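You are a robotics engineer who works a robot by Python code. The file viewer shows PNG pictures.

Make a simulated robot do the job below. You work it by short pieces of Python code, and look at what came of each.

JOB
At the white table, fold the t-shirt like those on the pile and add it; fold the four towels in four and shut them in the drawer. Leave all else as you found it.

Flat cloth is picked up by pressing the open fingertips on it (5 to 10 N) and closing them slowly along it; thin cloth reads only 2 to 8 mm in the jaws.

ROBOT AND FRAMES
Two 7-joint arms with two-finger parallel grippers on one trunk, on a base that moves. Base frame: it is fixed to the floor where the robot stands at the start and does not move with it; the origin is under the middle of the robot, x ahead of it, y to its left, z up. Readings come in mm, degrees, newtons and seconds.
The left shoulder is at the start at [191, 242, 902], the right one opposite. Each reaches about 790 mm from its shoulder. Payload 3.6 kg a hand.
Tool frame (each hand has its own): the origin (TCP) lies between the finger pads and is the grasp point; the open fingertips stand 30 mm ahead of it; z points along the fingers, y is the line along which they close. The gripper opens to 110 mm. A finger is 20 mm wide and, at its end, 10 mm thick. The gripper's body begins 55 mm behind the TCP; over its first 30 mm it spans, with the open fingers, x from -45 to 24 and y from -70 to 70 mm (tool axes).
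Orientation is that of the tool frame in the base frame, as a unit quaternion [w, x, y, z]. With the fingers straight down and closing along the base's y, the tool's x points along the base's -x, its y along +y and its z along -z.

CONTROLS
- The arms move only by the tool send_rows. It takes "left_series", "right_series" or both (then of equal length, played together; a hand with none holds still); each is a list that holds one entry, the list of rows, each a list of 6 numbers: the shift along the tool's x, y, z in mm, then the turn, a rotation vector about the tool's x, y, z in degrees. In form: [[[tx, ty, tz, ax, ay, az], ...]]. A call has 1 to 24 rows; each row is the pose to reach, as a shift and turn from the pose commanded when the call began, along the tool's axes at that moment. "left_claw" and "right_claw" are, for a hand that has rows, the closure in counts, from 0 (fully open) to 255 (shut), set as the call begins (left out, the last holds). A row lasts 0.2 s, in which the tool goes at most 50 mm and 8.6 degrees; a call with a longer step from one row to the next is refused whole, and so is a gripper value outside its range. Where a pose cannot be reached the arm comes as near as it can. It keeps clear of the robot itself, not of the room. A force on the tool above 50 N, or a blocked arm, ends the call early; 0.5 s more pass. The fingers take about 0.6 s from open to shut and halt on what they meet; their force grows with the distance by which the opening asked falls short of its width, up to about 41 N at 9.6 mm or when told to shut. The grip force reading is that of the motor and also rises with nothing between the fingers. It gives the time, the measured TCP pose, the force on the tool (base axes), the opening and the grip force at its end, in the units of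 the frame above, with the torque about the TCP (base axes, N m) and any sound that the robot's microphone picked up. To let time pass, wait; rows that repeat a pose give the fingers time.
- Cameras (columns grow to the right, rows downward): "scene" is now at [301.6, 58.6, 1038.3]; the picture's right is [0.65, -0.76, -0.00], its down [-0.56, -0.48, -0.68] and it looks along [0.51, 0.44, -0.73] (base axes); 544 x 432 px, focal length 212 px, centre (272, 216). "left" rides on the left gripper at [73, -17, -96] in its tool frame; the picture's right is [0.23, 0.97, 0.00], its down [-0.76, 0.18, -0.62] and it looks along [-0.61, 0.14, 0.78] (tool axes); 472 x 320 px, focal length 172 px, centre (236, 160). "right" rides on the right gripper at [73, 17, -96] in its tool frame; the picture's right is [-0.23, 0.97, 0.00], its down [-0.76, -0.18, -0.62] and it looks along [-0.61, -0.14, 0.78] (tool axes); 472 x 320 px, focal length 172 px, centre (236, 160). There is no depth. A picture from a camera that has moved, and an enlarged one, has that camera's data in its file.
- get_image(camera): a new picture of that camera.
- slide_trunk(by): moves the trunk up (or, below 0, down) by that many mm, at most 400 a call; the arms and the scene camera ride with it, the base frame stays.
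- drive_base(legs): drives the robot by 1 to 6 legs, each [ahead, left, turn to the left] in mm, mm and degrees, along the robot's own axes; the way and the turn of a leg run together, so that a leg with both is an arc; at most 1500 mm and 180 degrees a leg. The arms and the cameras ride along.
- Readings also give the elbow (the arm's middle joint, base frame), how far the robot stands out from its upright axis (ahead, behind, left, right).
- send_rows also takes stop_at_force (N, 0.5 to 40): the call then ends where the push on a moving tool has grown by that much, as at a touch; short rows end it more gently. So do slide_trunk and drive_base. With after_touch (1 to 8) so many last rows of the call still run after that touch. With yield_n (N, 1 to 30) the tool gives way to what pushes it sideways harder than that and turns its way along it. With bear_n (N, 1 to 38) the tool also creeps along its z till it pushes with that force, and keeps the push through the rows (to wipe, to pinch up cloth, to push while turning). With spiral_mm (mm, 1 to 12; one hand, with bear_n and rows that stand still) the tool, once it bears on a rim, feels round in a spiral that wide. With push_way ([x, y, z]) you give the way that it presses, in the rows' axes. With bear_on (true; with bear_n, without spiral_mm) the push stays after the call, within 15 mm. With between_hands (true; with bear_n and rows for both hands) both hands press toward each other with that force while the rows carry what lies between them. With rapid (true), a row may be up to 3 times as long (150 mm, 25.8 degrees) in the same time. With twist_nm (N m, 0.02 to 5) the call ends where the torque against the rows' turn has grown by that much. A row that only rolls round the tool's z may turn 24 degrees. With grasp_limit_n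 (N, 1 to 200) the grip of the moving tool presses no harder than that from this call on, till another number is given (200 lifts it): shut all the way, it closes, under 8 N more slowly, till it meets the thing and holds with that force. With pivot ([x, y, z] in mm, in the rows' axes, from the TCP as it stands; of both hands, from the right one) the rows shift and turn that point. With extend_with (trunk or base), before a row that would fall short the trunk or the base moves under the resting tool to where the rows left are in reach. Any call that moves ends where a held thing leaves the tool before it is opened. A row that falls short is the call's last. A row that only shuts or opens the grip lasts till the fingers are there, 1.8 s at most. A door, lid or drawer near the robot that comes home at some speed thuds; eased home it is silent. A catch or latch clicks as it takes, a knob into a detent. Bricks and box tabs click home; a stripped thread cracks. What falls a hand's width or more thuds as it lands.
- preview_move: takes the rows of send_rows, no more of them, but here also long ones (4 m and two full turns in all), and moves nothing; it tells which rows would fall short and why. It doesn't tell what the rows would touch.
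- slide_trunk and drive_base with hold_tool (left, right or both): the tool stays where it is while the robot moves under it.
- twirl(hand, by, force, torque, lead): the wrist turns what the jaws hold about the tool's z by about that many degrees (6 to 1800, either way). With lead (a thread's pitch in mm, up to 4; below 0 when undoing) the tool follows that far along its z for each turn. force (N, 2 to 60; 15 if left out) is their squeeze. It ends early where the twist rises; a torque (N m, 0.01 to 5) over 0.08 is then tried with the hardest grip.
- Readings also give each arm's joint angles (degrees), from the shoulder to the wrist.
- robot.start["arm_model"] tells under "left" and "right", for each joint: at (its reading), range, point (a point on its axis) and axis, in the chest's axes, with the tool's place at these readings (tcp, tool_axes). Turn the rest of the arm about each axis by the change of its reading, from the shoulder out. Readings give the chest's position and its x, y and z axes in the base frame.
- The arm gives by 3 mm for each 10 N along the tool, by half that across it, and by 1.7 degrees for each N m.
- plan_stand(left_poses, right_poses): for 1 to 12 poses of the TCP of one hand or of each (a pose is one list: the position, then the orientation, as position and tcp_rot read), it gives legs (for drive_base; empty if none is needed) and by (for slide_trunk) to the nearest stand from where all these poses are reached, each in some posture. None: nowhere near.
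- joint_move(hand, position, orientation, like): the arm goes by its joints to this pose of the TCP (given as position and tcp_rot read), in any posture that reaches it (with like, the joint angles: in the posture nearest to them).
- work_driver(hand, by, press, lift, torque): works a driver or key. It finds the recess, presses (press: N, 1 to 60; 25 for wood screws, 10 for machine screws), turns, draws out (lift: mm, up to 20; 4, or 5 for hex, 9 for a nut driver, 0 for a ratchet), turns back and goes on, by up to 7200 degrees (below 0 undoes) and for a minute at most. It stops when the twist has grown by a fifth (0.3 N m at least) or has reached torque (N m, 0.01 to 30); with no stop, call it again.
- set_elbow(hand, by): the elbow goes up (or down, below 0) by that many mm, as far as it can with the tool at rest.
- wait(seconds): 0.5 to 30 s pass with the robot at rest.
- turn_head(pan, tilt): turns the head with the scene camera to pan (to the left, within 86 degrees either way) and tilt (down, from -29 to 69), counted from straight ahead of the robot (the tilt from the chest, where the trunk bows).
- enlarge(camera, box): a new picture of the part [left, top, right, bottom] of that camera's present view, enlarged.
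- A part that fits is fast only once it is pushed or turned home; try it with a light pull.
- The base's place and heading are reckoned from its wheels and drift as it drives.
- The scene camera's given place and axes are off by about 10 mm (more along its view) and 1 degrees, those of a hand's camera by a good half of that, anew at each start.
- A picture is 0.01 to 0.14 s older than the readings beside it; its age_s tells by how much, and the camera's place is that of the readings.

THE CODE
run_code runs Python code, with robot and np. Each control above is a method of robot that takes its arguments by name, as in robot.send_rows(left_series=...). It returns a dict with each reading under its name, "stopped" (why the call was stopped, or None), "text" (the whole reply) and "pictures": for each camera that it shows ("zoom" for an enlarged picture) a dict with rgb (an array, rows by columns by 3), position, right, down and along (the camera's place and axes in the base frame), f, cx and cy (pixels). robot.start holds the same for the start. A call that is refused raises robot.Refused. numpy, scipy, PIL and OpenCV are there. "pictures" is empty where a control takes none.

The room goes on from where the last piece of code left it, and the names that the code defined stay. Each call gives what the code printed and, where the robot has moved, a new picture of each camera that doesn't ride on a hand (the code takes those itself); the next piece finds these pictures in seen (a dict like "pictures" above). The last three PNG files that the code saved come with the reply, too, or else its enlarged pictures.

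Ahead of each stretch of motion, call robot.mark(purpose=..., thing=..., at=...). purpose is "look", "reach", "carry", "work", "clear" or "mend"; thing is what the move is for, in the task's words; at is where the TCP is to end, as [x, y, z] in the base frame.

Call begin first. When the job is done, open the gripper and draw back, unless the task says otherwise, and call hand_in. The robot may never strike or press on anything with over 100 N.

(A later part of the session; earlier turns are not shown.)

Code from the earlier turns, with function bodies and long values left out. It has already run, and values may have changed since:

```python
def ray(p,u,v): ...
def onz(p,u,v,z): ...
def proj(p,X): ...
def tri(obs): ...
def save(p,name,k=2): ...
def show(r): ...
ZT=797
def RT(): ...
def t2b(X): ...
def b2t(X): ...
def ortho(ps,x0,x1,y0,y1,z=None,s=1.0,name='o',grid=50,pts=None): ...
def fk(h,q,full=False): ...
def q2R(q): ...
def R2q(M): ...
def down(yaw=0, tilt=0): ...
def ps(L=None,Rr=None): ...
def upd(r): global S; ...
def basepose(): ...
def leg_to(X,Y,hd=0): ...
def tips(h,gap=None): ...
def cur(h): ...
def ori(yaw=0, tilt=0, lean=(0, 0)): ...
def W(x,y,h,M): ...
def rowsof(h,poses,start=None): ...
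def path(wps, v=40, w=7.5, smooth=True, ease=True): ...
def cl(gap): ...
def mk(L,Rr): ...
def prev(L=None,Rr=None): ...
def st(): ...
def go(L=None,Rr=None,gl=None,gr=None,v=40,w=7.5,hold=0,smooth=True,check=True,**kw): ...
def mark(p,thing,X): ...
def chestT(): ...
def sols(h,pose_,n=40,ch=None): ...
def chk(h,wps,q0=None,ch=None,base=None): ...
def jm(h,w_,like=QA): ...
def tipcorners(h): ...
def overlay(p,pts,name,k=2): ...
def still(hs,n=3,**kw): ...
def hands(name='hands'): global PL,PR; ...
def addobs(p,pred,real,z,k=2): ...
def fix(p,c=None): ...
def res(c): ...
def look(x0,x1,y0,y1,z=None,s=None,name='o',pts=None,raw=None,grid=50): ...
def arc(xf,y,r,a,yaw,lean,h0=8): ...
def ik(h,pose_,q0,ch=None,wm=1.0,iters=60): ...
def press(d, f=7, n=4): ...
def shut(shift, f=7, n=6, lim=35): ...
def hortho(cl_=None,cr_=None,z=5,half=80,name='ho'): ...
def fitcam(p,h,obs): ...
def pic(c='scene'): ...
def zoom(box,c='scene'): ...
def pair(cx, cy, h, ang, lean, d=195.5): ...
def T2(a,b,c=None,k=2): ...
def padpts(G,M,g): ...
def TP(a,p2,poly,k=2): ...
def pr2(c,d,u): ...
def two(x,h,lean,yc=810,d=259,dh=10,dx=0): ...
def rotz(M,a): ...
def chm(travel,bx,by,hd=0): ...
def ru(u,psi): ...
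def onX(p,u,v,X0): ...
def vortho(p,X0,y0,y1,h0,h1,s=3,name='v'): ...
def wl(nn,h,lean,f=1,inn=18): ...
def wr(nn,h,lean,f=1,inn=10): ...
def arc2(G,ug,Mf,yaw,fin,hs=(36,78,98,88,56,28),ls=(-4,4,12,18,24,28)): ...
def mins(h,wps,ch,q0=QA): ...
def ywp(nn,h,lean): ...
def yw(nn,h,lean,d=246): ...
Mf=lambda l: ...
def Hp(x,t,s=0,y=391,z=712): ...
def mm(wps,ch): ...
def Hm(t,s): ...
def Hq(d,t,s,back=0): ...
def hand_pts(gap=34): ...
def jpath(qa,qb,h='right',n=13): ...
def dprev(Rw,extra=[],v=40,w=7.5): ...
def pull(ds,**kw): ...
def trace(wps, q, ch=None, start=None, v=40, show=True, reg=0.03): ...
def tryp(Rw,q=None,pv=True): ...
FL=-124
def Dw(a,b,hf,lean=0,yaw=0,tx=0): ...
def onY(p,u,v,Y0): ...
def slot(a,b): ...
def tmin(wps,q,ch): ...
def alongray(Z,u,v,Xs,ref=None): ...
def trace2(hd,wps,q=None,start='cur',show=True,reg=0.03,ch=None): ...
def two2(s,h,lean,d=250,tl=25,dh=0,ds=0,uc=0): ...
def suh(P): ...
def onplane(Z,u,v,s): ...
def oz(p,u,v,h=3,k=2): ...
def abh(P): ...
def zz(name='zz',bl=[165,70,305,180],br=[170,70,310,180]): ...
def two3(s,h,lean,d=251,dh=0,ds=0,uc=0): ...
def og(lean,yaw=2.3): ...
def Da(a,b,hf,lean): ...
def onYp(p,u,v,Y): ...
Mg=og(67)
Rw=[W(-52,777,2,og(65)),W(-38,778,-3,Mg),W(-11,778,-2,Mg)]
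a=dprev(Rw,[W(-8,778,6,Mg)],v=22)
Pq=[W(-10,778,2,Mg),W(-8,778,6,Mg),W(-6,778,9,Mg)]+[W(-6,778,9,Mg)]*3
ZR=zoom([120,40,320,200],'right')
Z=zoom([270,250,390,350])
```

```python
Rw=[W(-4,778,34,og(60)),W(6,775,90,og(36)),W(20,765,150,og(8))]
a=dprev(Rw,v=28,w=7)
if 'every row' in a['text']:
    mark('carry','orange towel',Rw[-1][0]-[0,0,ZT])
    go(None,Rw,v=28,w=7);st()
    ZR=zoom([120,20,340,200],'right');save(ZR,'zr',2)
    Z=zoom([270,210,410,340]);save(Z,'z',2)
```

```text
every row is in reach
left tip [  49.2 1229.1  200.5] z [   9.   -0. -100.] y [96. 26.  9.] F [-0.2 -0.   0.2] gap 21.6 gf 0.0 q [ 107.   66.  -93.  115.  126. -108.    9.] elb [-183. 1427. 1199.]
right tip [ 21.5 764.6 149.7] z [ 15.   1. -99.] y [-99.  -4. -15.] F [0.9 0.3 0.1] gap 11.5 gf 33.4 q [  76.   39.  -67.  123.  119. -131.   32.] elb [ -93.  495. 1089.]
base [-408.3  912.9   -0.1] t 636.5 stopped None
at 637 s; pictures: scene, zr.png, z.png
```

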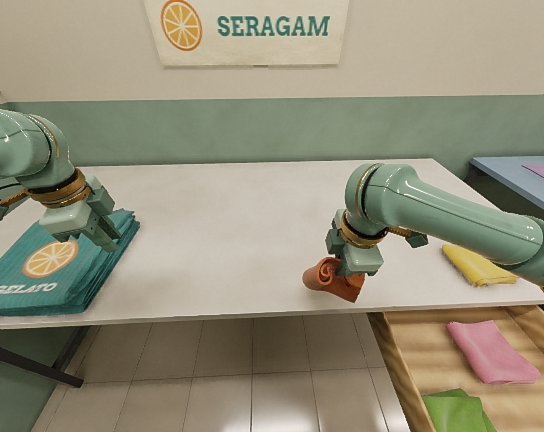

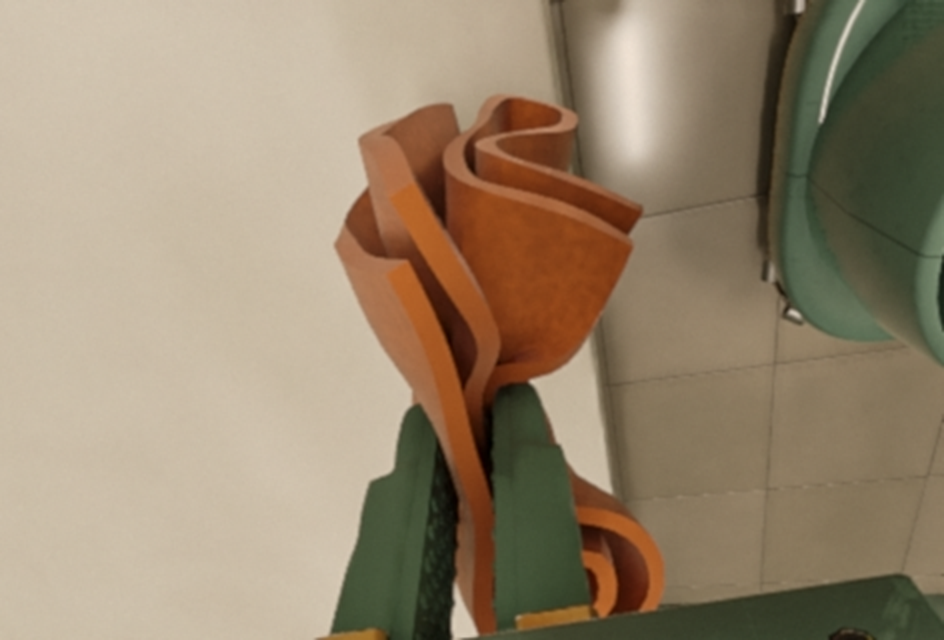

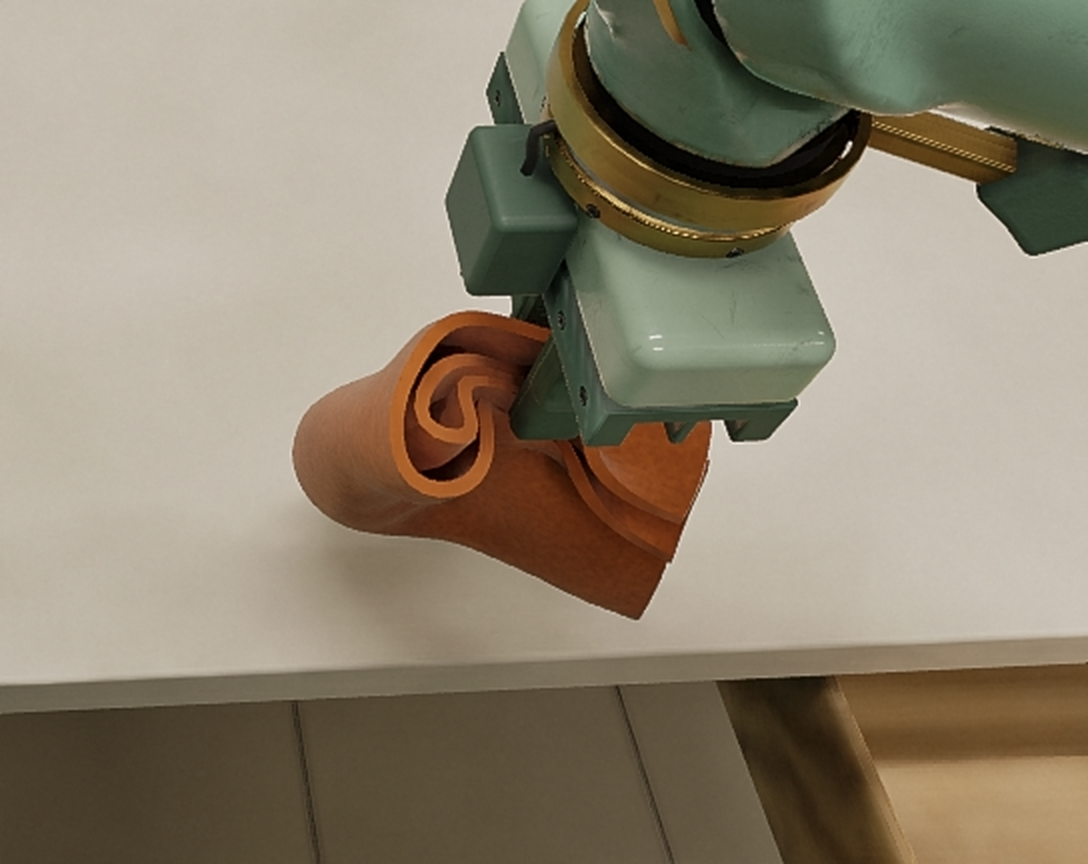

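```python
p0,M0=cur('right')
def tool(P): return np.round(M0.T@(np.array(P)+[0,0,ZT]-p0),1)
for nm,a_,b_ in [('lowest corner',(640,619),(575,115)),('flap1',(671,560),(631,243)),('fold top',(440,496),(662,580))]:
    X,e=T2((Z,*a_),(ZR,*b_));print(nm,X,tool(X),e)
Rw=[W(0,700,168,ori(70,0,(4,0))),W(-55,615,165,ori(32,0,(0,0))),Dw(-92,172,250,0),Dw(-88,170,150,0)]
ex=[Dw(-86,168,112,3),Dw(-85,142,88,13),Dw(-84,106,55,27),Dw(-82,76,26,38)]
trace2('right',Rw+ex);dprev(Rw,ex,v=40,w=8)
```

```text
lowest corner [ -6.6 713.4  50.2] [50.4 44.3 93.9] [2.7 2.7]
flap1 [-22.1 729.4 125.8] [33.4 48.  16.9] [4.2 4.2]
fold top [-23.3 805.5 163.2] [-42.8  40.6 -19.4] [1.5 1.5]
r [  0. 700. 168.] m 18 e 0 [  83.   52.  -70.  126.  126. -125.   45.] elb [-130.  440. 1128.] wr [ -15.  700. 1184.]
r [-55. 615. 165.] m 10 e 0 [  85.   73.  -74.  134.  128. -117.   67.] elb [-222.  380. 1158.] wr [ -55.  615. 1182.]
r [-86. 560. 126.] m 7 e 0 [  79.   87.  -78.  137.  116. -103.   80.] elb [-294.  360. 1168.] wr [ -86.  560. 1143.]
r [-82. 558.  26.] m 8 e 0 [ 67.  81. -86. 129.  93. -86.  73.] elb [-275.  366. 1140.] wr [ -82.  558. 1043.]
r [-80. 556. -12.] m 17 e 0 [ 63.  80. -88. 124.  89. -76.  67.] elb [-271.  368. 1130.] wr [ -79.  545. 1005.]
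r [-78. 530. -36.] m 24 e 0 [ 59.  83. -88. 113.  99. -61.  42.] elb [-286.  364. 1135.] wr [-76. 481. 975.]
r [-75. 495. -69.] m 34 e 0 [ 52.  80. -86.  92. 130. -56.   3.] elb [-282.  367. 1120.] wr [-71. 395. 924.]
r [-72. 465. -98.] m 9 e 0 [ 43.  72. -79.  67. 155. -71. -18.] elb [-264.  383. 1077.] wr [-67. 329. 872.]
every row is in reach
at 638 s; pictures: scene
```

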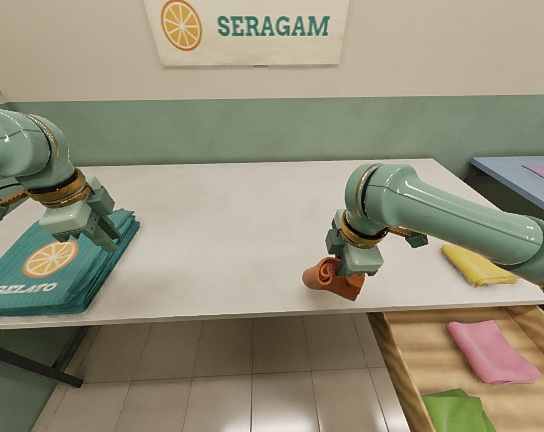

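```python
Rw=[W(0,700,168,ori(70,0,(4,0))),W(-58,610,165,ori(30,0,(0,0))),Dw(-94,152,240,0),Dw(-90,150,145,0)]
mark('carry','orange towel',Rw[-1][0]-[0,0,ZT])
go(None,Rw,v=34,w=7.5)
upd(robot.turn_head(pan=-50,tilt=55));st()
p=pic();c=proj(p,t2b([[-80,530,ZT-50]]))[0]
Z=zoom([max(0,int(c[0]-65)),max(0,int(c[1]-55)),int(c[0]+65),int(c[1]+55)]);save(Z,'z',2)
PR=pic('right');save(PR,'r',2)
```

```text
left tip [  49.2 1229.   200.6] z [   9.   -0. -100.] y [96. 26.  9.] F [-0.1  0.   0.3] gap 21.6 gf 0.1 q [ 107.   66.  -93.  115.  126. -108.    9.] elb [-182. 1427. 1199.]
right tip [-83.3 537.7  21.7] z [  -0.   -1. -100.] y [ -4. 100.  -1.] F [0.7 0.1 0. ] gap 10.8 gf 30.8 q [ 60.  84. -80. 128.  93. -84.  69.] elb [-287.  363. 1144.]
base [-408.3  912.9   -0.1] t 643.0 stopped None
at 643 s; pictures: scene, z.png, r.png
```

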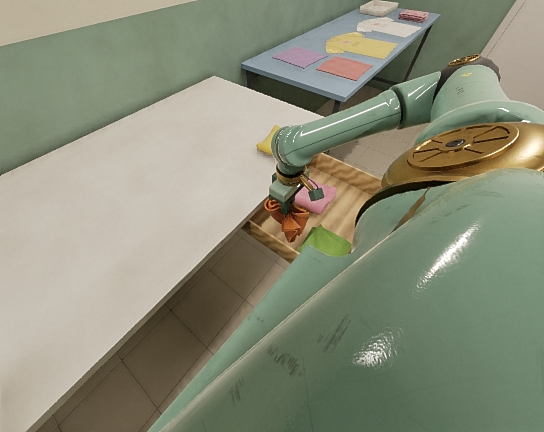

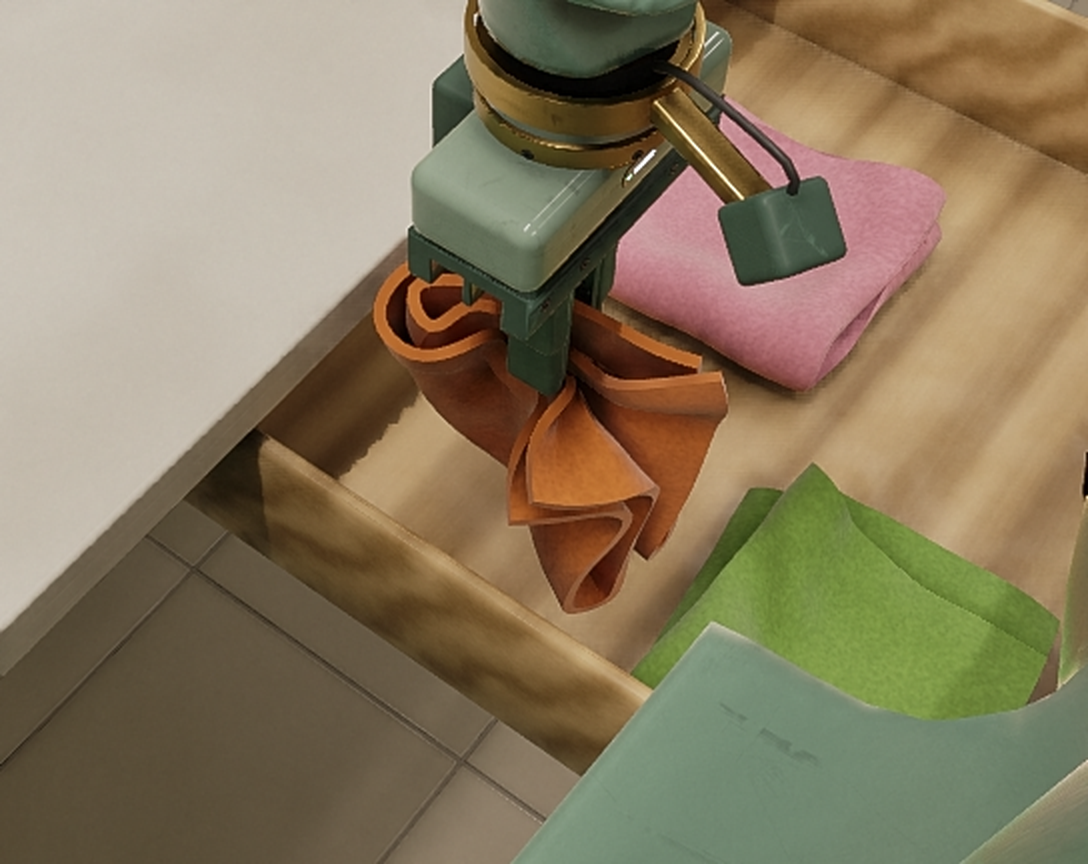

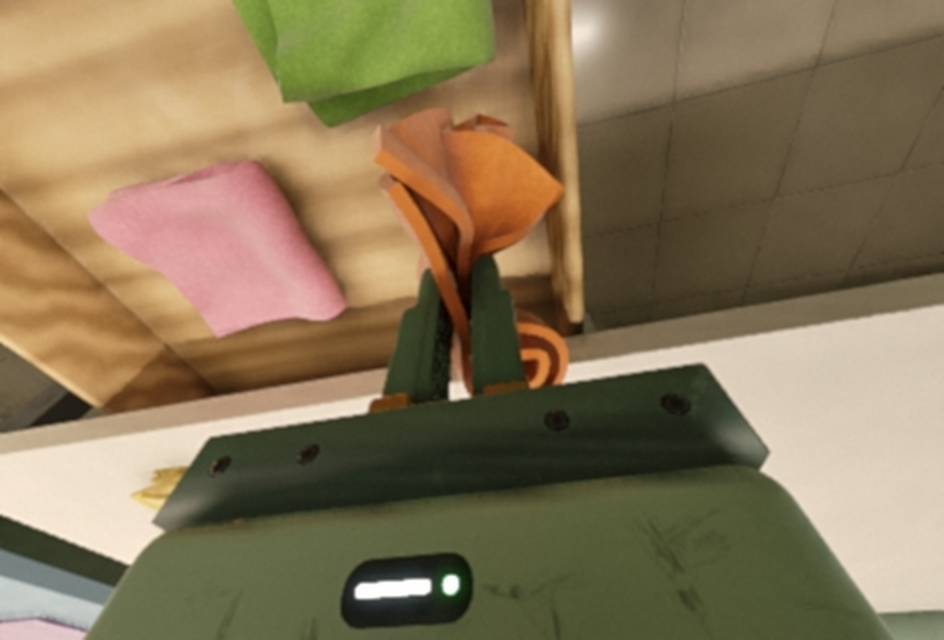

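```python
Rw=[Dw(-86,150,112,3),Dw(-84,128,90,13),Dw(-82,96,58,27),Dw(-81,66,30,40)]
a=dprev(Rw,v=22,w=6)
if 'every row' in a['text']:
    mark('carry','orange towel',Rw[-1][0]-[0,0,ZT])
    go(None,Rw,v=22,w=6);st()
    Z=zoom([max(0,int(c[0]-65)),max(0,int(c[1]-55)),int(c[0]+65),int(c[1]+55)]);save(Z,'z',2)
    PR=pic('right');save(PR,'r',2)
```

```text
every row is in reach
left tip [  49.2 1229.   200.6] z [   9.   -0. -100.] y [96. 26.  9.] F [-0.2 -0.4  0.4] gap 21.6 gf 0.2 q [ 107.   66.  -93.  115.  126. -108.    9.] elb [-183. 1427. 1200.]
right tip [-71.2 454.8 -94.1] z [ -3.  65. -76.] y [-3. 76. 65.] F [0.4 0.3 2.1] gap 10.1 gf 26.6 q [ 42.  70. -78.  62. 160. -77. -19.] elb [-261.  386. 1072.]
base [-408.3  912.9   -0.1] t 645.1 stopped None
at 645 s; pictures: scene, z.png, r.png
```

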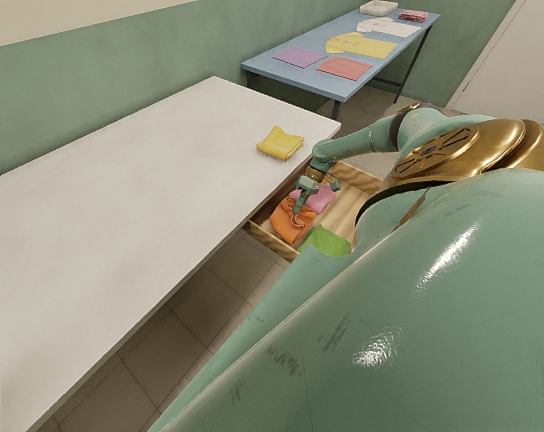

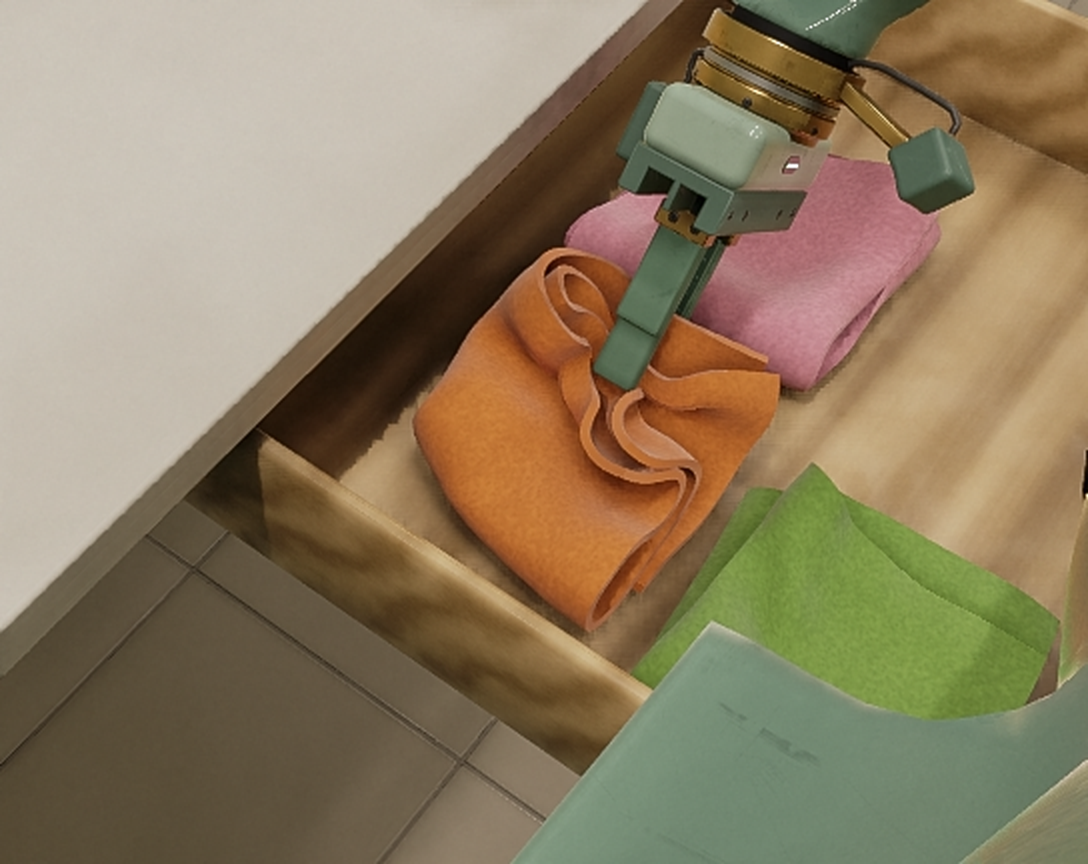

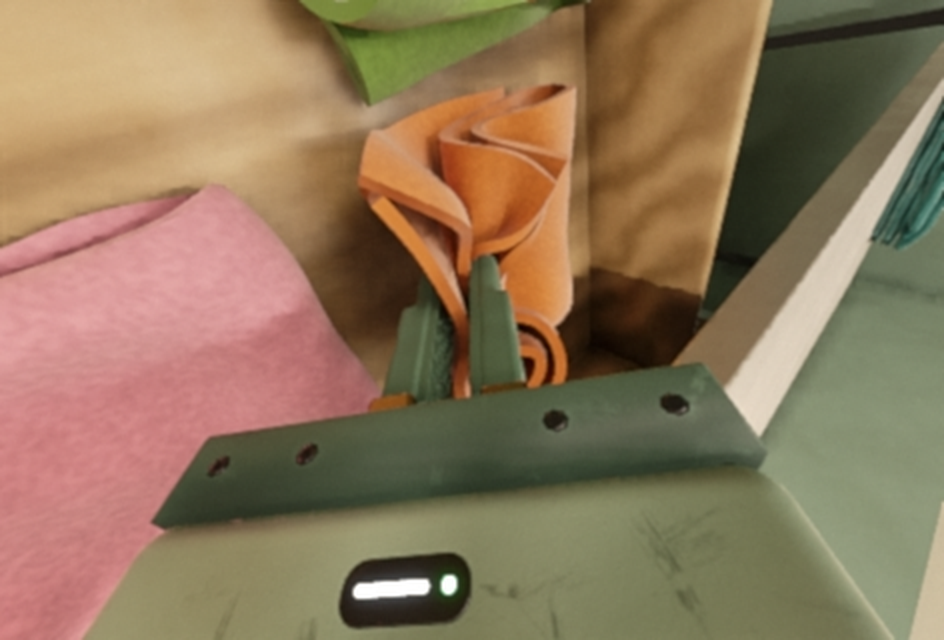

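```python
pr,Mr=cur('right')
Rw=[(pr-Mr[:,2]*6+[0,0,3],Mr),(pr-Mr[:,2]*30+[0,0,2],Mr),(pr-Mr[:,2]*55+[0,0,6],rotz(ori(0,0,(0,32)),2.3)),Dw(-90,30,130,12)]
a=dprev(Rw,v=22,w=6)
if 'every row' in a['text']:
    mark('clear','orange towel',Rw[-1][0]-[0,0,ZT])
    upd(robot.send_rows(right_series=[[[0,-1,-2,0,0,0],[0,-2,-4,0,0,0],[0,-2,-5,0,0,0]]],right_claw=cl(28)))
    go(None,Rw[1:],v=22,w=6);st()
    Z=zoom([max(0,int(c[0]-65)),max(0,int(c[1]-55)),int(c[0]+65),int(c[1]+55)]);save(Z,'z',2)
    PR=pic('right');save(PR,'r',2)
```

```text
every row is in reach
left tip [  49.2 1228.9  200.6] z [   9.   -0. -100.] y [96. 26.  9.] F [-0.1 -0.3  0.5] gap 21.6 gf 0.1 q [ 108.   66.  -93.  115.  126. -109.    9.] elb [-183. 1427. 1199.]
right tip [-78.2 418.7   6.5] z [ -1.  21. -98.] y [-4. 98. 21.] F [0.5 0.1 0.5] gap 28.1 gf 0.1 q [ 42.  92. -66. 102. 118. -67.  19.] elb [-322.  357. 1173.]
base [-408.3  912.9   -0.1] t 648.1 stopped None
at 648 s; pictures: scene, z.png, r.png
```

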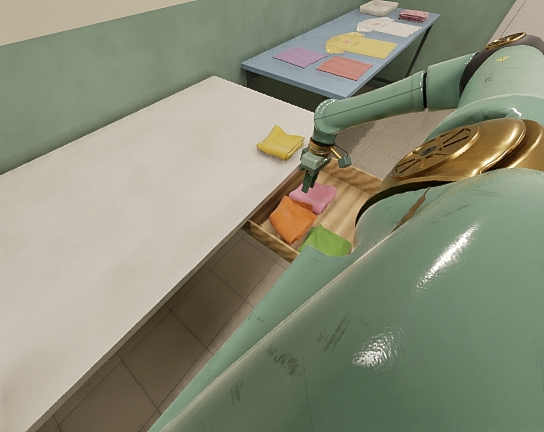

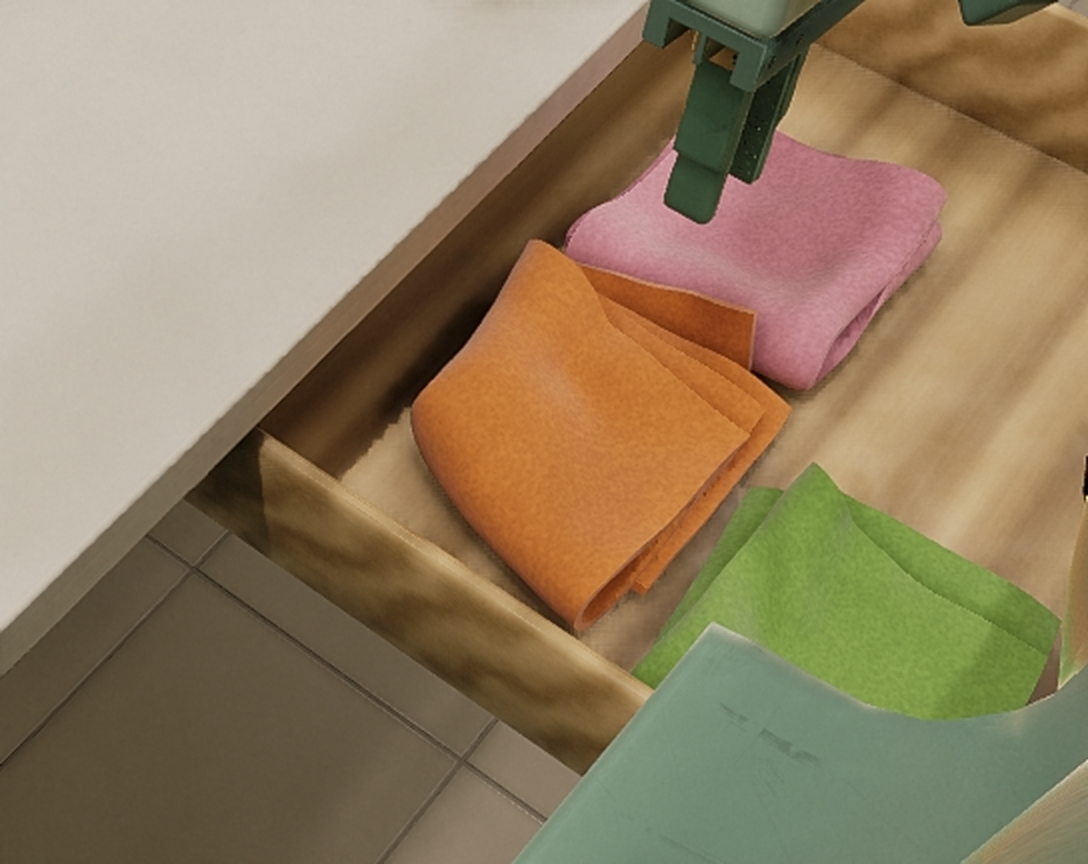

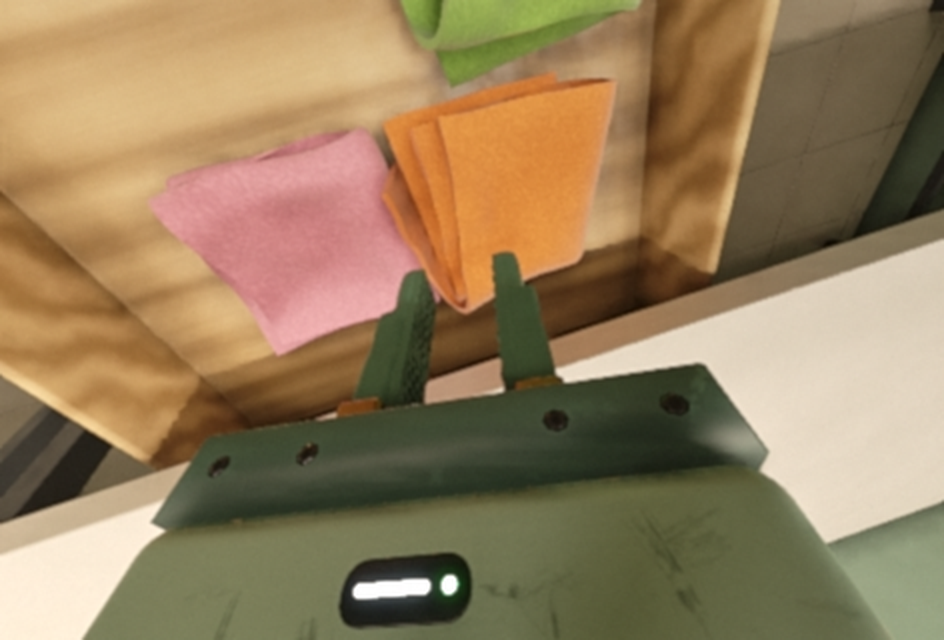

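```python
ZR=zoom([180,20,330,170],'right');save(ZR,'zr',2.6)
for nm,a_,b_ in [('c1',(750,433),(438,117)),('c2',(764,410),(410,128)),('c3',(790,407),(386,122)),('c4',(754,313),(384,196)),('foldcorner',(535,240),(467,312)),('far',(412,410),(583,258)),('near',(580,628),(614,80))]:
    X,e=T2((Z,*a_),(PR,*b_));print(nm,abh(X),e)
look(-310,40,160,640,z=ZT+FL+15)
```

```text
c1 [-138.5   48.9   13.1] [0.7 0.7]
c2 [-136.1   30.1    7.3] [1. 1.]
c3 [-142.9   16.4    0.3] [0.6 0.6]
c4 [-107.7    0.5   28.8] [0.3 0.3]
foldcorner [-3.4 29.9 34.6] [0.5 0.5]
far [-11.6 136.8  22.8] [0.6 0.6]
near [-129.2  172.5    3.5] [0.6 0.6]
at 648 s; pictures: zr.png, o.png
```

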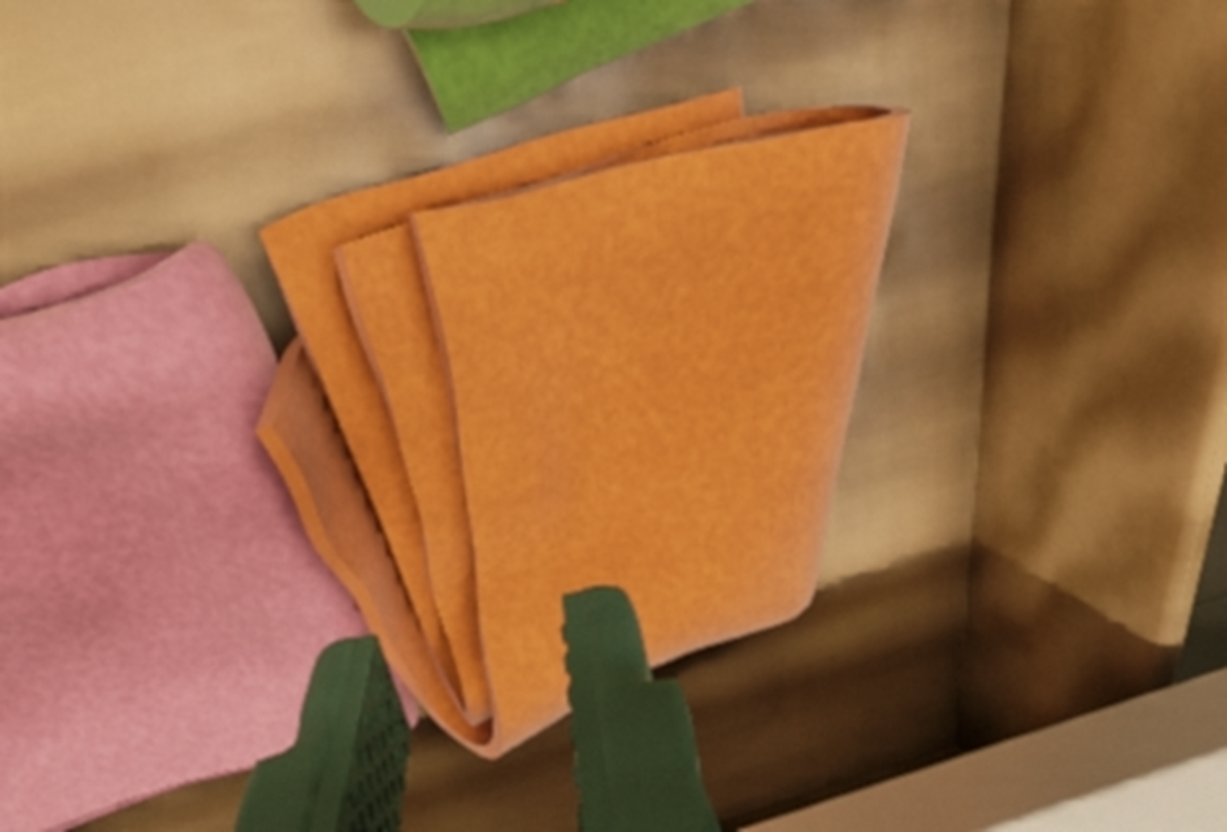

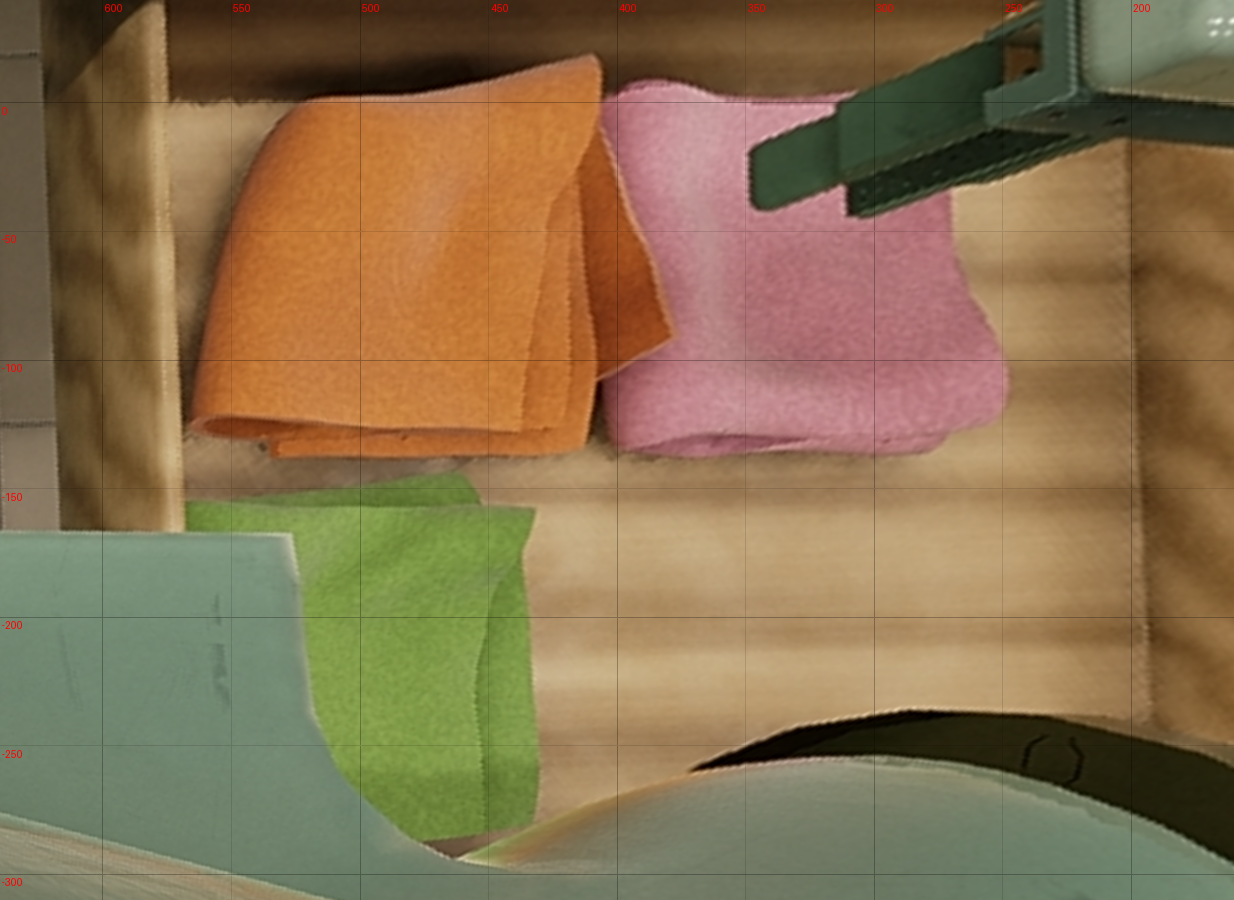

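```python
Rw=[Dw(-100,120,120,12),Dw(-106,182,75,12),Dw(-106,185,30,12),Dw(-106,185,6,12)]
ex=[Dw(-106,158,6,12)]
trace2('right',Rw+ex);a=dprev(Rw,ex,v=30,w=6)
if 'every row' in a['text']:
    mark('mend','orange towel',ex[0][0]-[0,0,ZT])
    go(None,Rw[:3],gr=0,v=30,w=6);st()
    PR=pic('right');save(PR,'r',2)
    Z=zoom([max(0,int(c[0]-65)),max(0,int(c[1]-55)),int(c[0]+65),int(c[1]+55)]);save(Z,'z',2)
```

```text
r [-92. 508.  -4.] m 27 e 0 [ 41.  90. -67. 117. 103. -64.  40.] elb [-314.  358. 1159.] wr [ -90.  462. 1008.]
r [-100.  570.  -49.] m 24 e 0 [ 38.  80. -70. 120.  88. -63.  54.] elb [-291.  367. 1112.] wr [-98. 524. 963.]
r [-100.  573.  -94.] m 28 e 0 [ 35.  75. -71. 113.  83. -59.  52.] elb [-282.  376. 1084.] wr [-99. 527. 918.]
r [-100.  573. -118.] m 35 e 0 [ 34.  72. -72. 109.  81. -57.  50.] elb [-278.  382. 1069.] wr [-99. 527. 894.]
r [ -99.  546. -118.] m 37 e 0 [ 34.  74. -72. 106.  85. -54.  43.] elb [-283.  378. 1079.] wr [-98. 500. 894.]
every row is in reach
left tip [  49.2 1229.1  200.6] z [   9.   -0. -100.] y [96. 26.  9.] F [-0.2 -0.3  0.4] gap 21.6 gf 0.2 q [ 108.   66.  -93.  115.  126. -109.    9.] elb [-183. 1427. 1199.]
right tip [-100.9  572.8  -94.3] z [ -2.  21. -98.] y [-4. 98. 21.] F [0.7 0.1 0.3] gap 0.0 gf 29.6 q [ 34.  74. -70. 113.  83. -60.  52.] elb [-282.  377. 1083.]
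base [-408.3  912.9   -0.1] t 650.3 stopped None
at 650 s; pictures: scene, r.png, z.png
```

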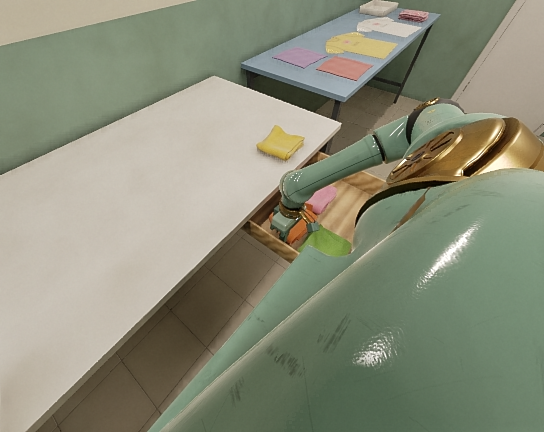

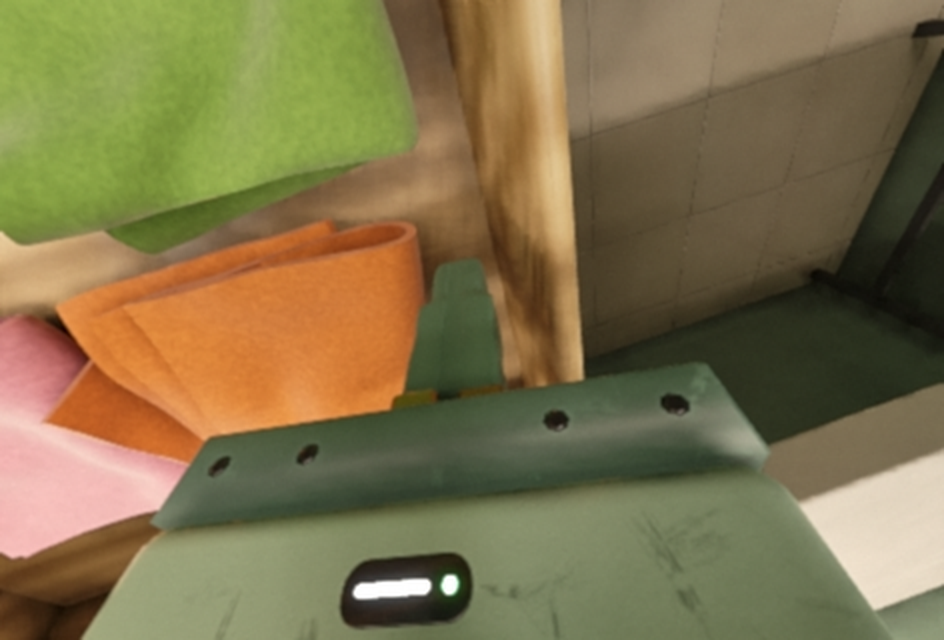

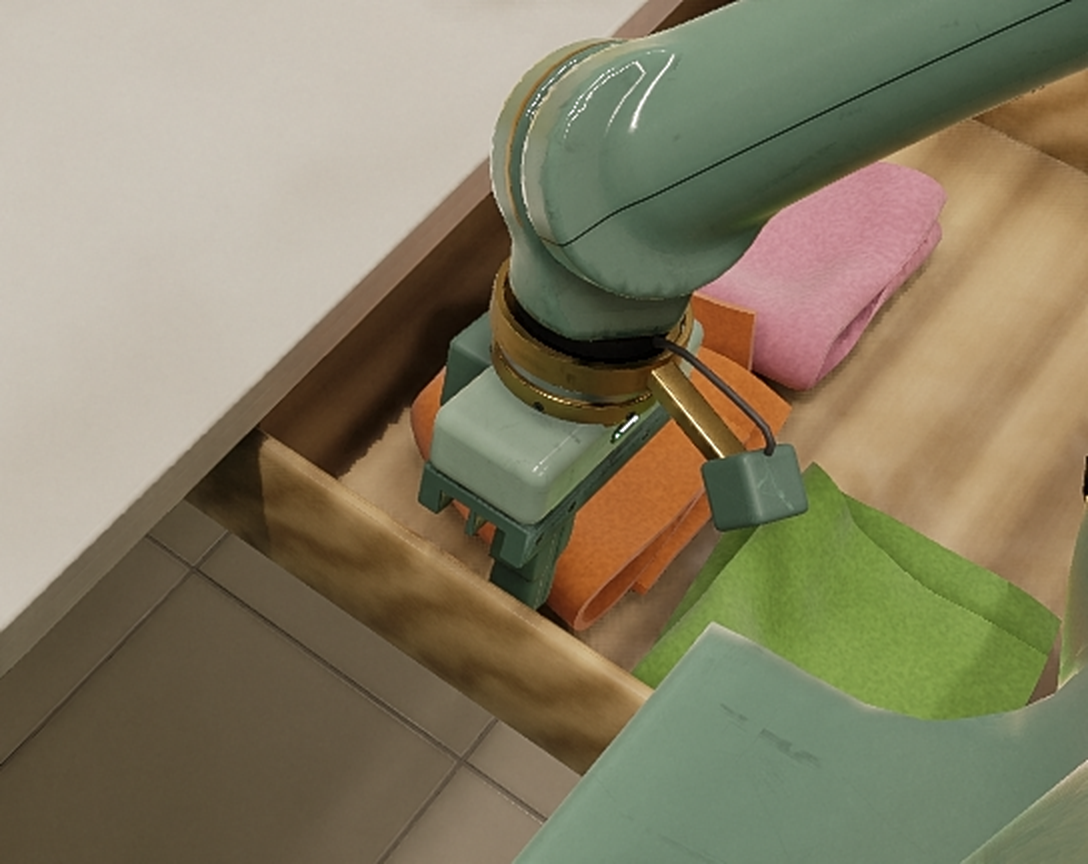

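```python
go(None,[Dw(-108,185,7,12),Dw(-108,168,6,12)],v=16,smooth=False);st()
PR=pic('right');save(PR,'r',2)
Z=zoom([max(0,int(c[0]-65)),max(0,int(c[1]-55)),int(c[0]+65),int(c[1]+55)]);save(Z,'z',2)
```

```text
left tip [  49.2 1229.   200.5] z [   9.   -0. -100.] y [96. 26.  9.] F [-0.  -0.2  0.4] gap 21.6 gf 0.1 q [ 108.   66.  -93.  115.  126. -109.    9.] elb [-183. 1427. 1199.]
right tip [-101.3  555.3 -117.5] z [ -1.  20. -98.] y [-4. 98. 20.] F [0.8 0.2 0.6] gap 0.0 gf 29.7 q [ 32.  73. -70. 108.  83. -56.  46.] elb [-284.  378. 1076.]
base [-408.3  912.9   -0.1] t 651.4 stopped None
at 651 s; pictures: scene, r.png, z.png
```

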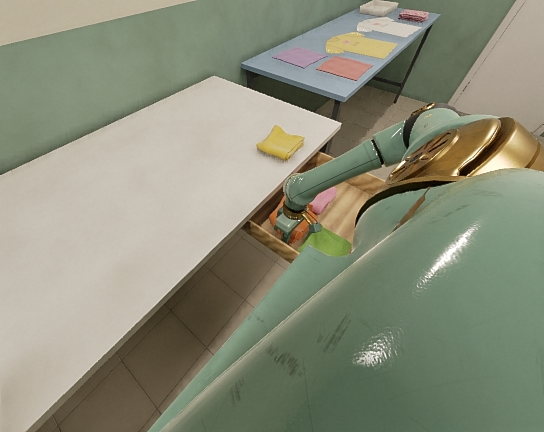

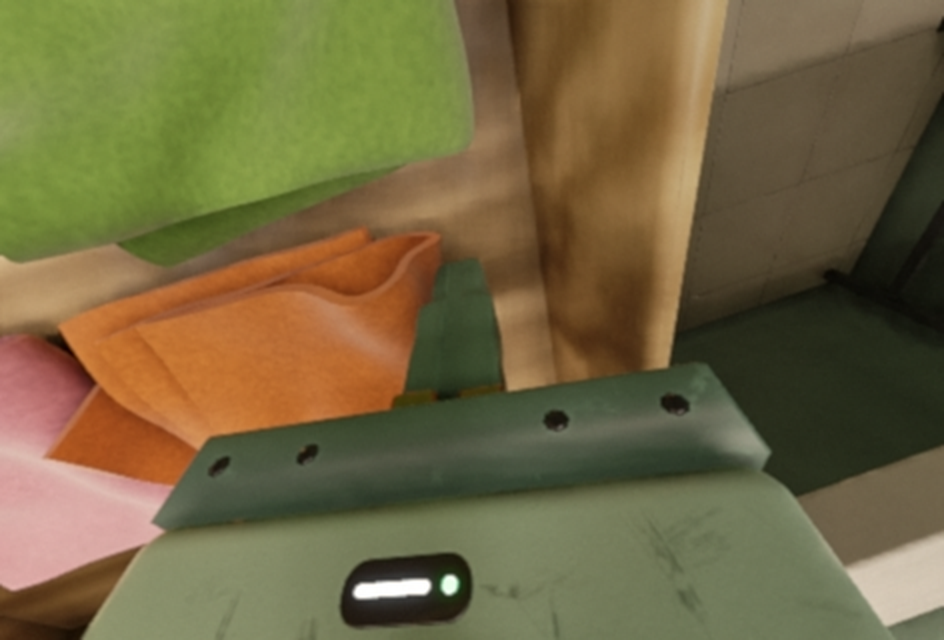

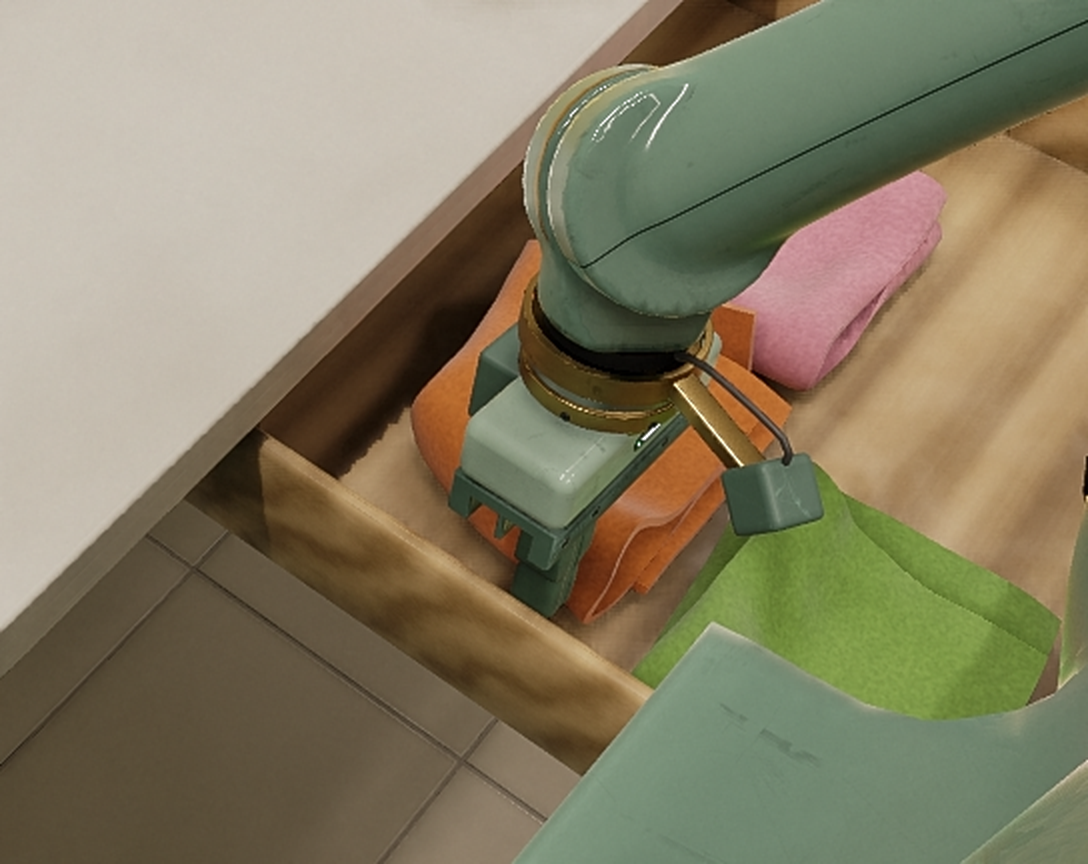

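```python
mark('clear','orange towel',Dw(-100,120,130,4)[0]-[0,0,ZT])
go(None,[Dw(-108,182,12,12),Dw(-108,182,60,12),Dw(-108,110,125,4),Dw(-108,40,130,0)],gr=24,v=30);st()
PR=pic('right');save(PR,'r',2.4)
Z=zoom([max(0,int(c[0]-55)),max(0,int(c[1]-45)),int(c[0]+75),int(c[1]+55)]);save(Z,'z',2)
```

```text
left tip [  49.2 1229.   200.6] z [   9.   -0. -100.] y [96. 26.  9.] F [ 0.3 -0.2  0.2] gap 21.6 gf 0.0 q [ 108.   66.  -93.  115.  126. -109.    9.] elb [-183. 1427. 1199.]
right tip [-97.3 426.8   5.4] z [   0.    1. -100.] y [ -4. 100.   1.] F [0.4 0.1 0.4] gap 23.9 gf 0.1 q [ 38.  95. -64. 114.  97. -66.  39.] elb [-328.  357. 1185.]
base [-408.3  912.9   -0.1] t 653.5 stopped None
at 654 s; pictures: scene, r.png, z.png
```

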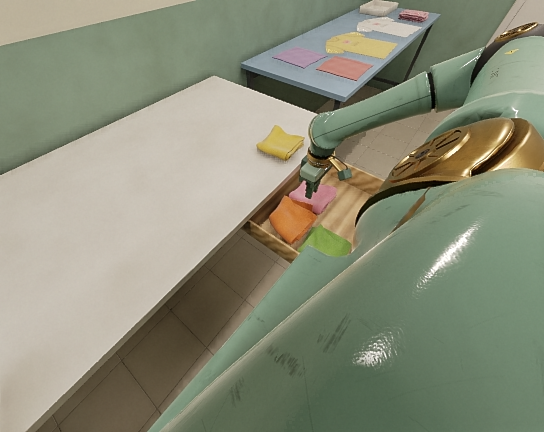

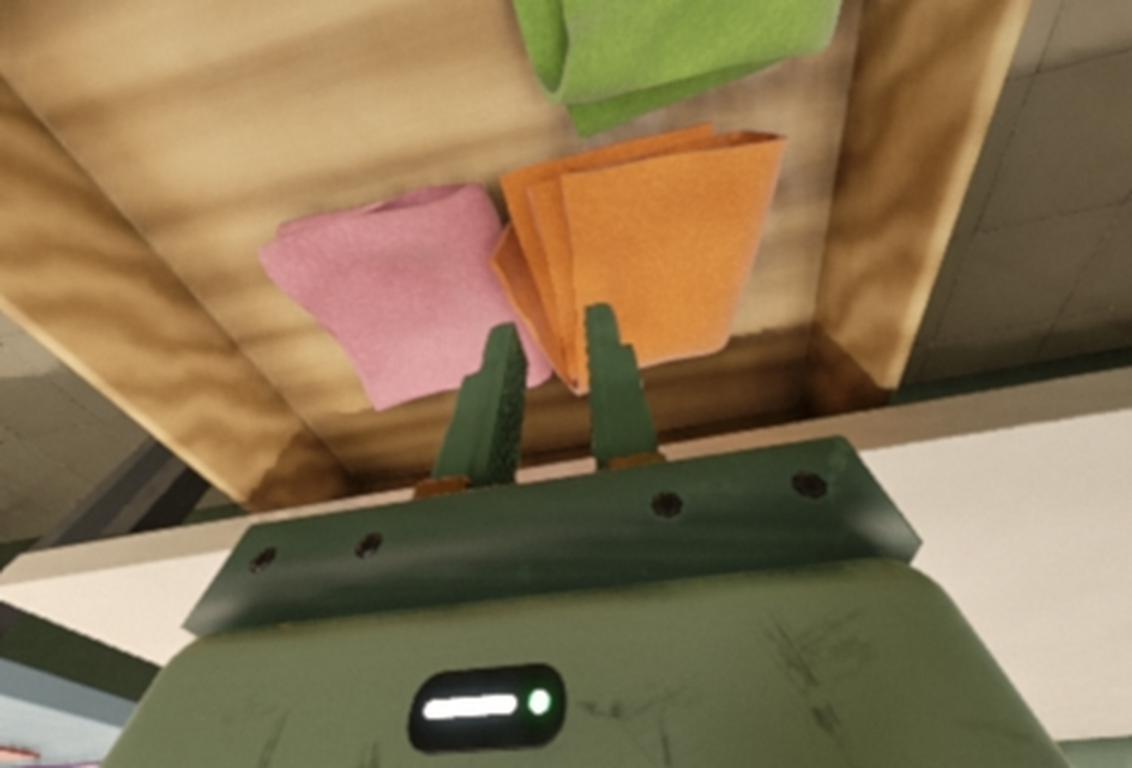

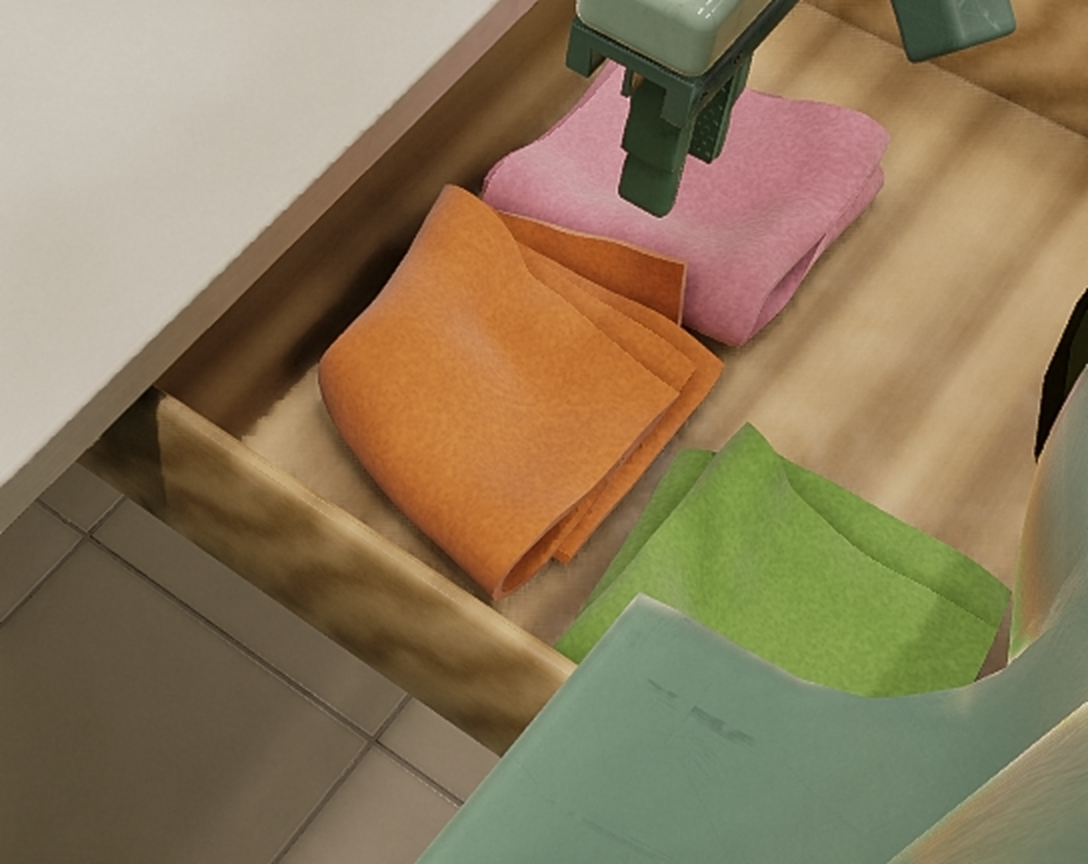

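```python
PR0=PR;Z0=Z
ZRa=zoom([195,45,285,135],'right')
mark('mend','orange towel',Dw(-122,47,12,6)[0]-[0,0,ZT])
go(None,[Dw(-120,47,70,6),Dw(-122,47,34,6)],gr=40,v=28);st()
ZR=zoom([150,50,330,180],'right');save(ZRa,'zra',2.4);save(ZR,'zr',2.4)
```

```text
left tip [  49.2 1229.1  200.6] z [   9.   -0. -100.] y [96. 26.  9.] F [ 0.5 -0.1  0.2] gap 21.6 gf 0.1 q [ 108.   66.  -93.  115.  126. -109.    9.] elb [-183. 1427. 1199.]
right tip [-110.5  434.7  -90.2] z [  -0.   10. -100.] y [-4. 99. 10.] F [0.7 0.2 0.2] gap 40.0 gf 0.0 q [ 32.  85. -69. 101.  93. -52.  28.] elb [-308.  362. 1131.]
base [-408.3  912.9   -0.1] t 655.1 stopped None
at 655 s; pictures: scene, zra.png, zr.png
```

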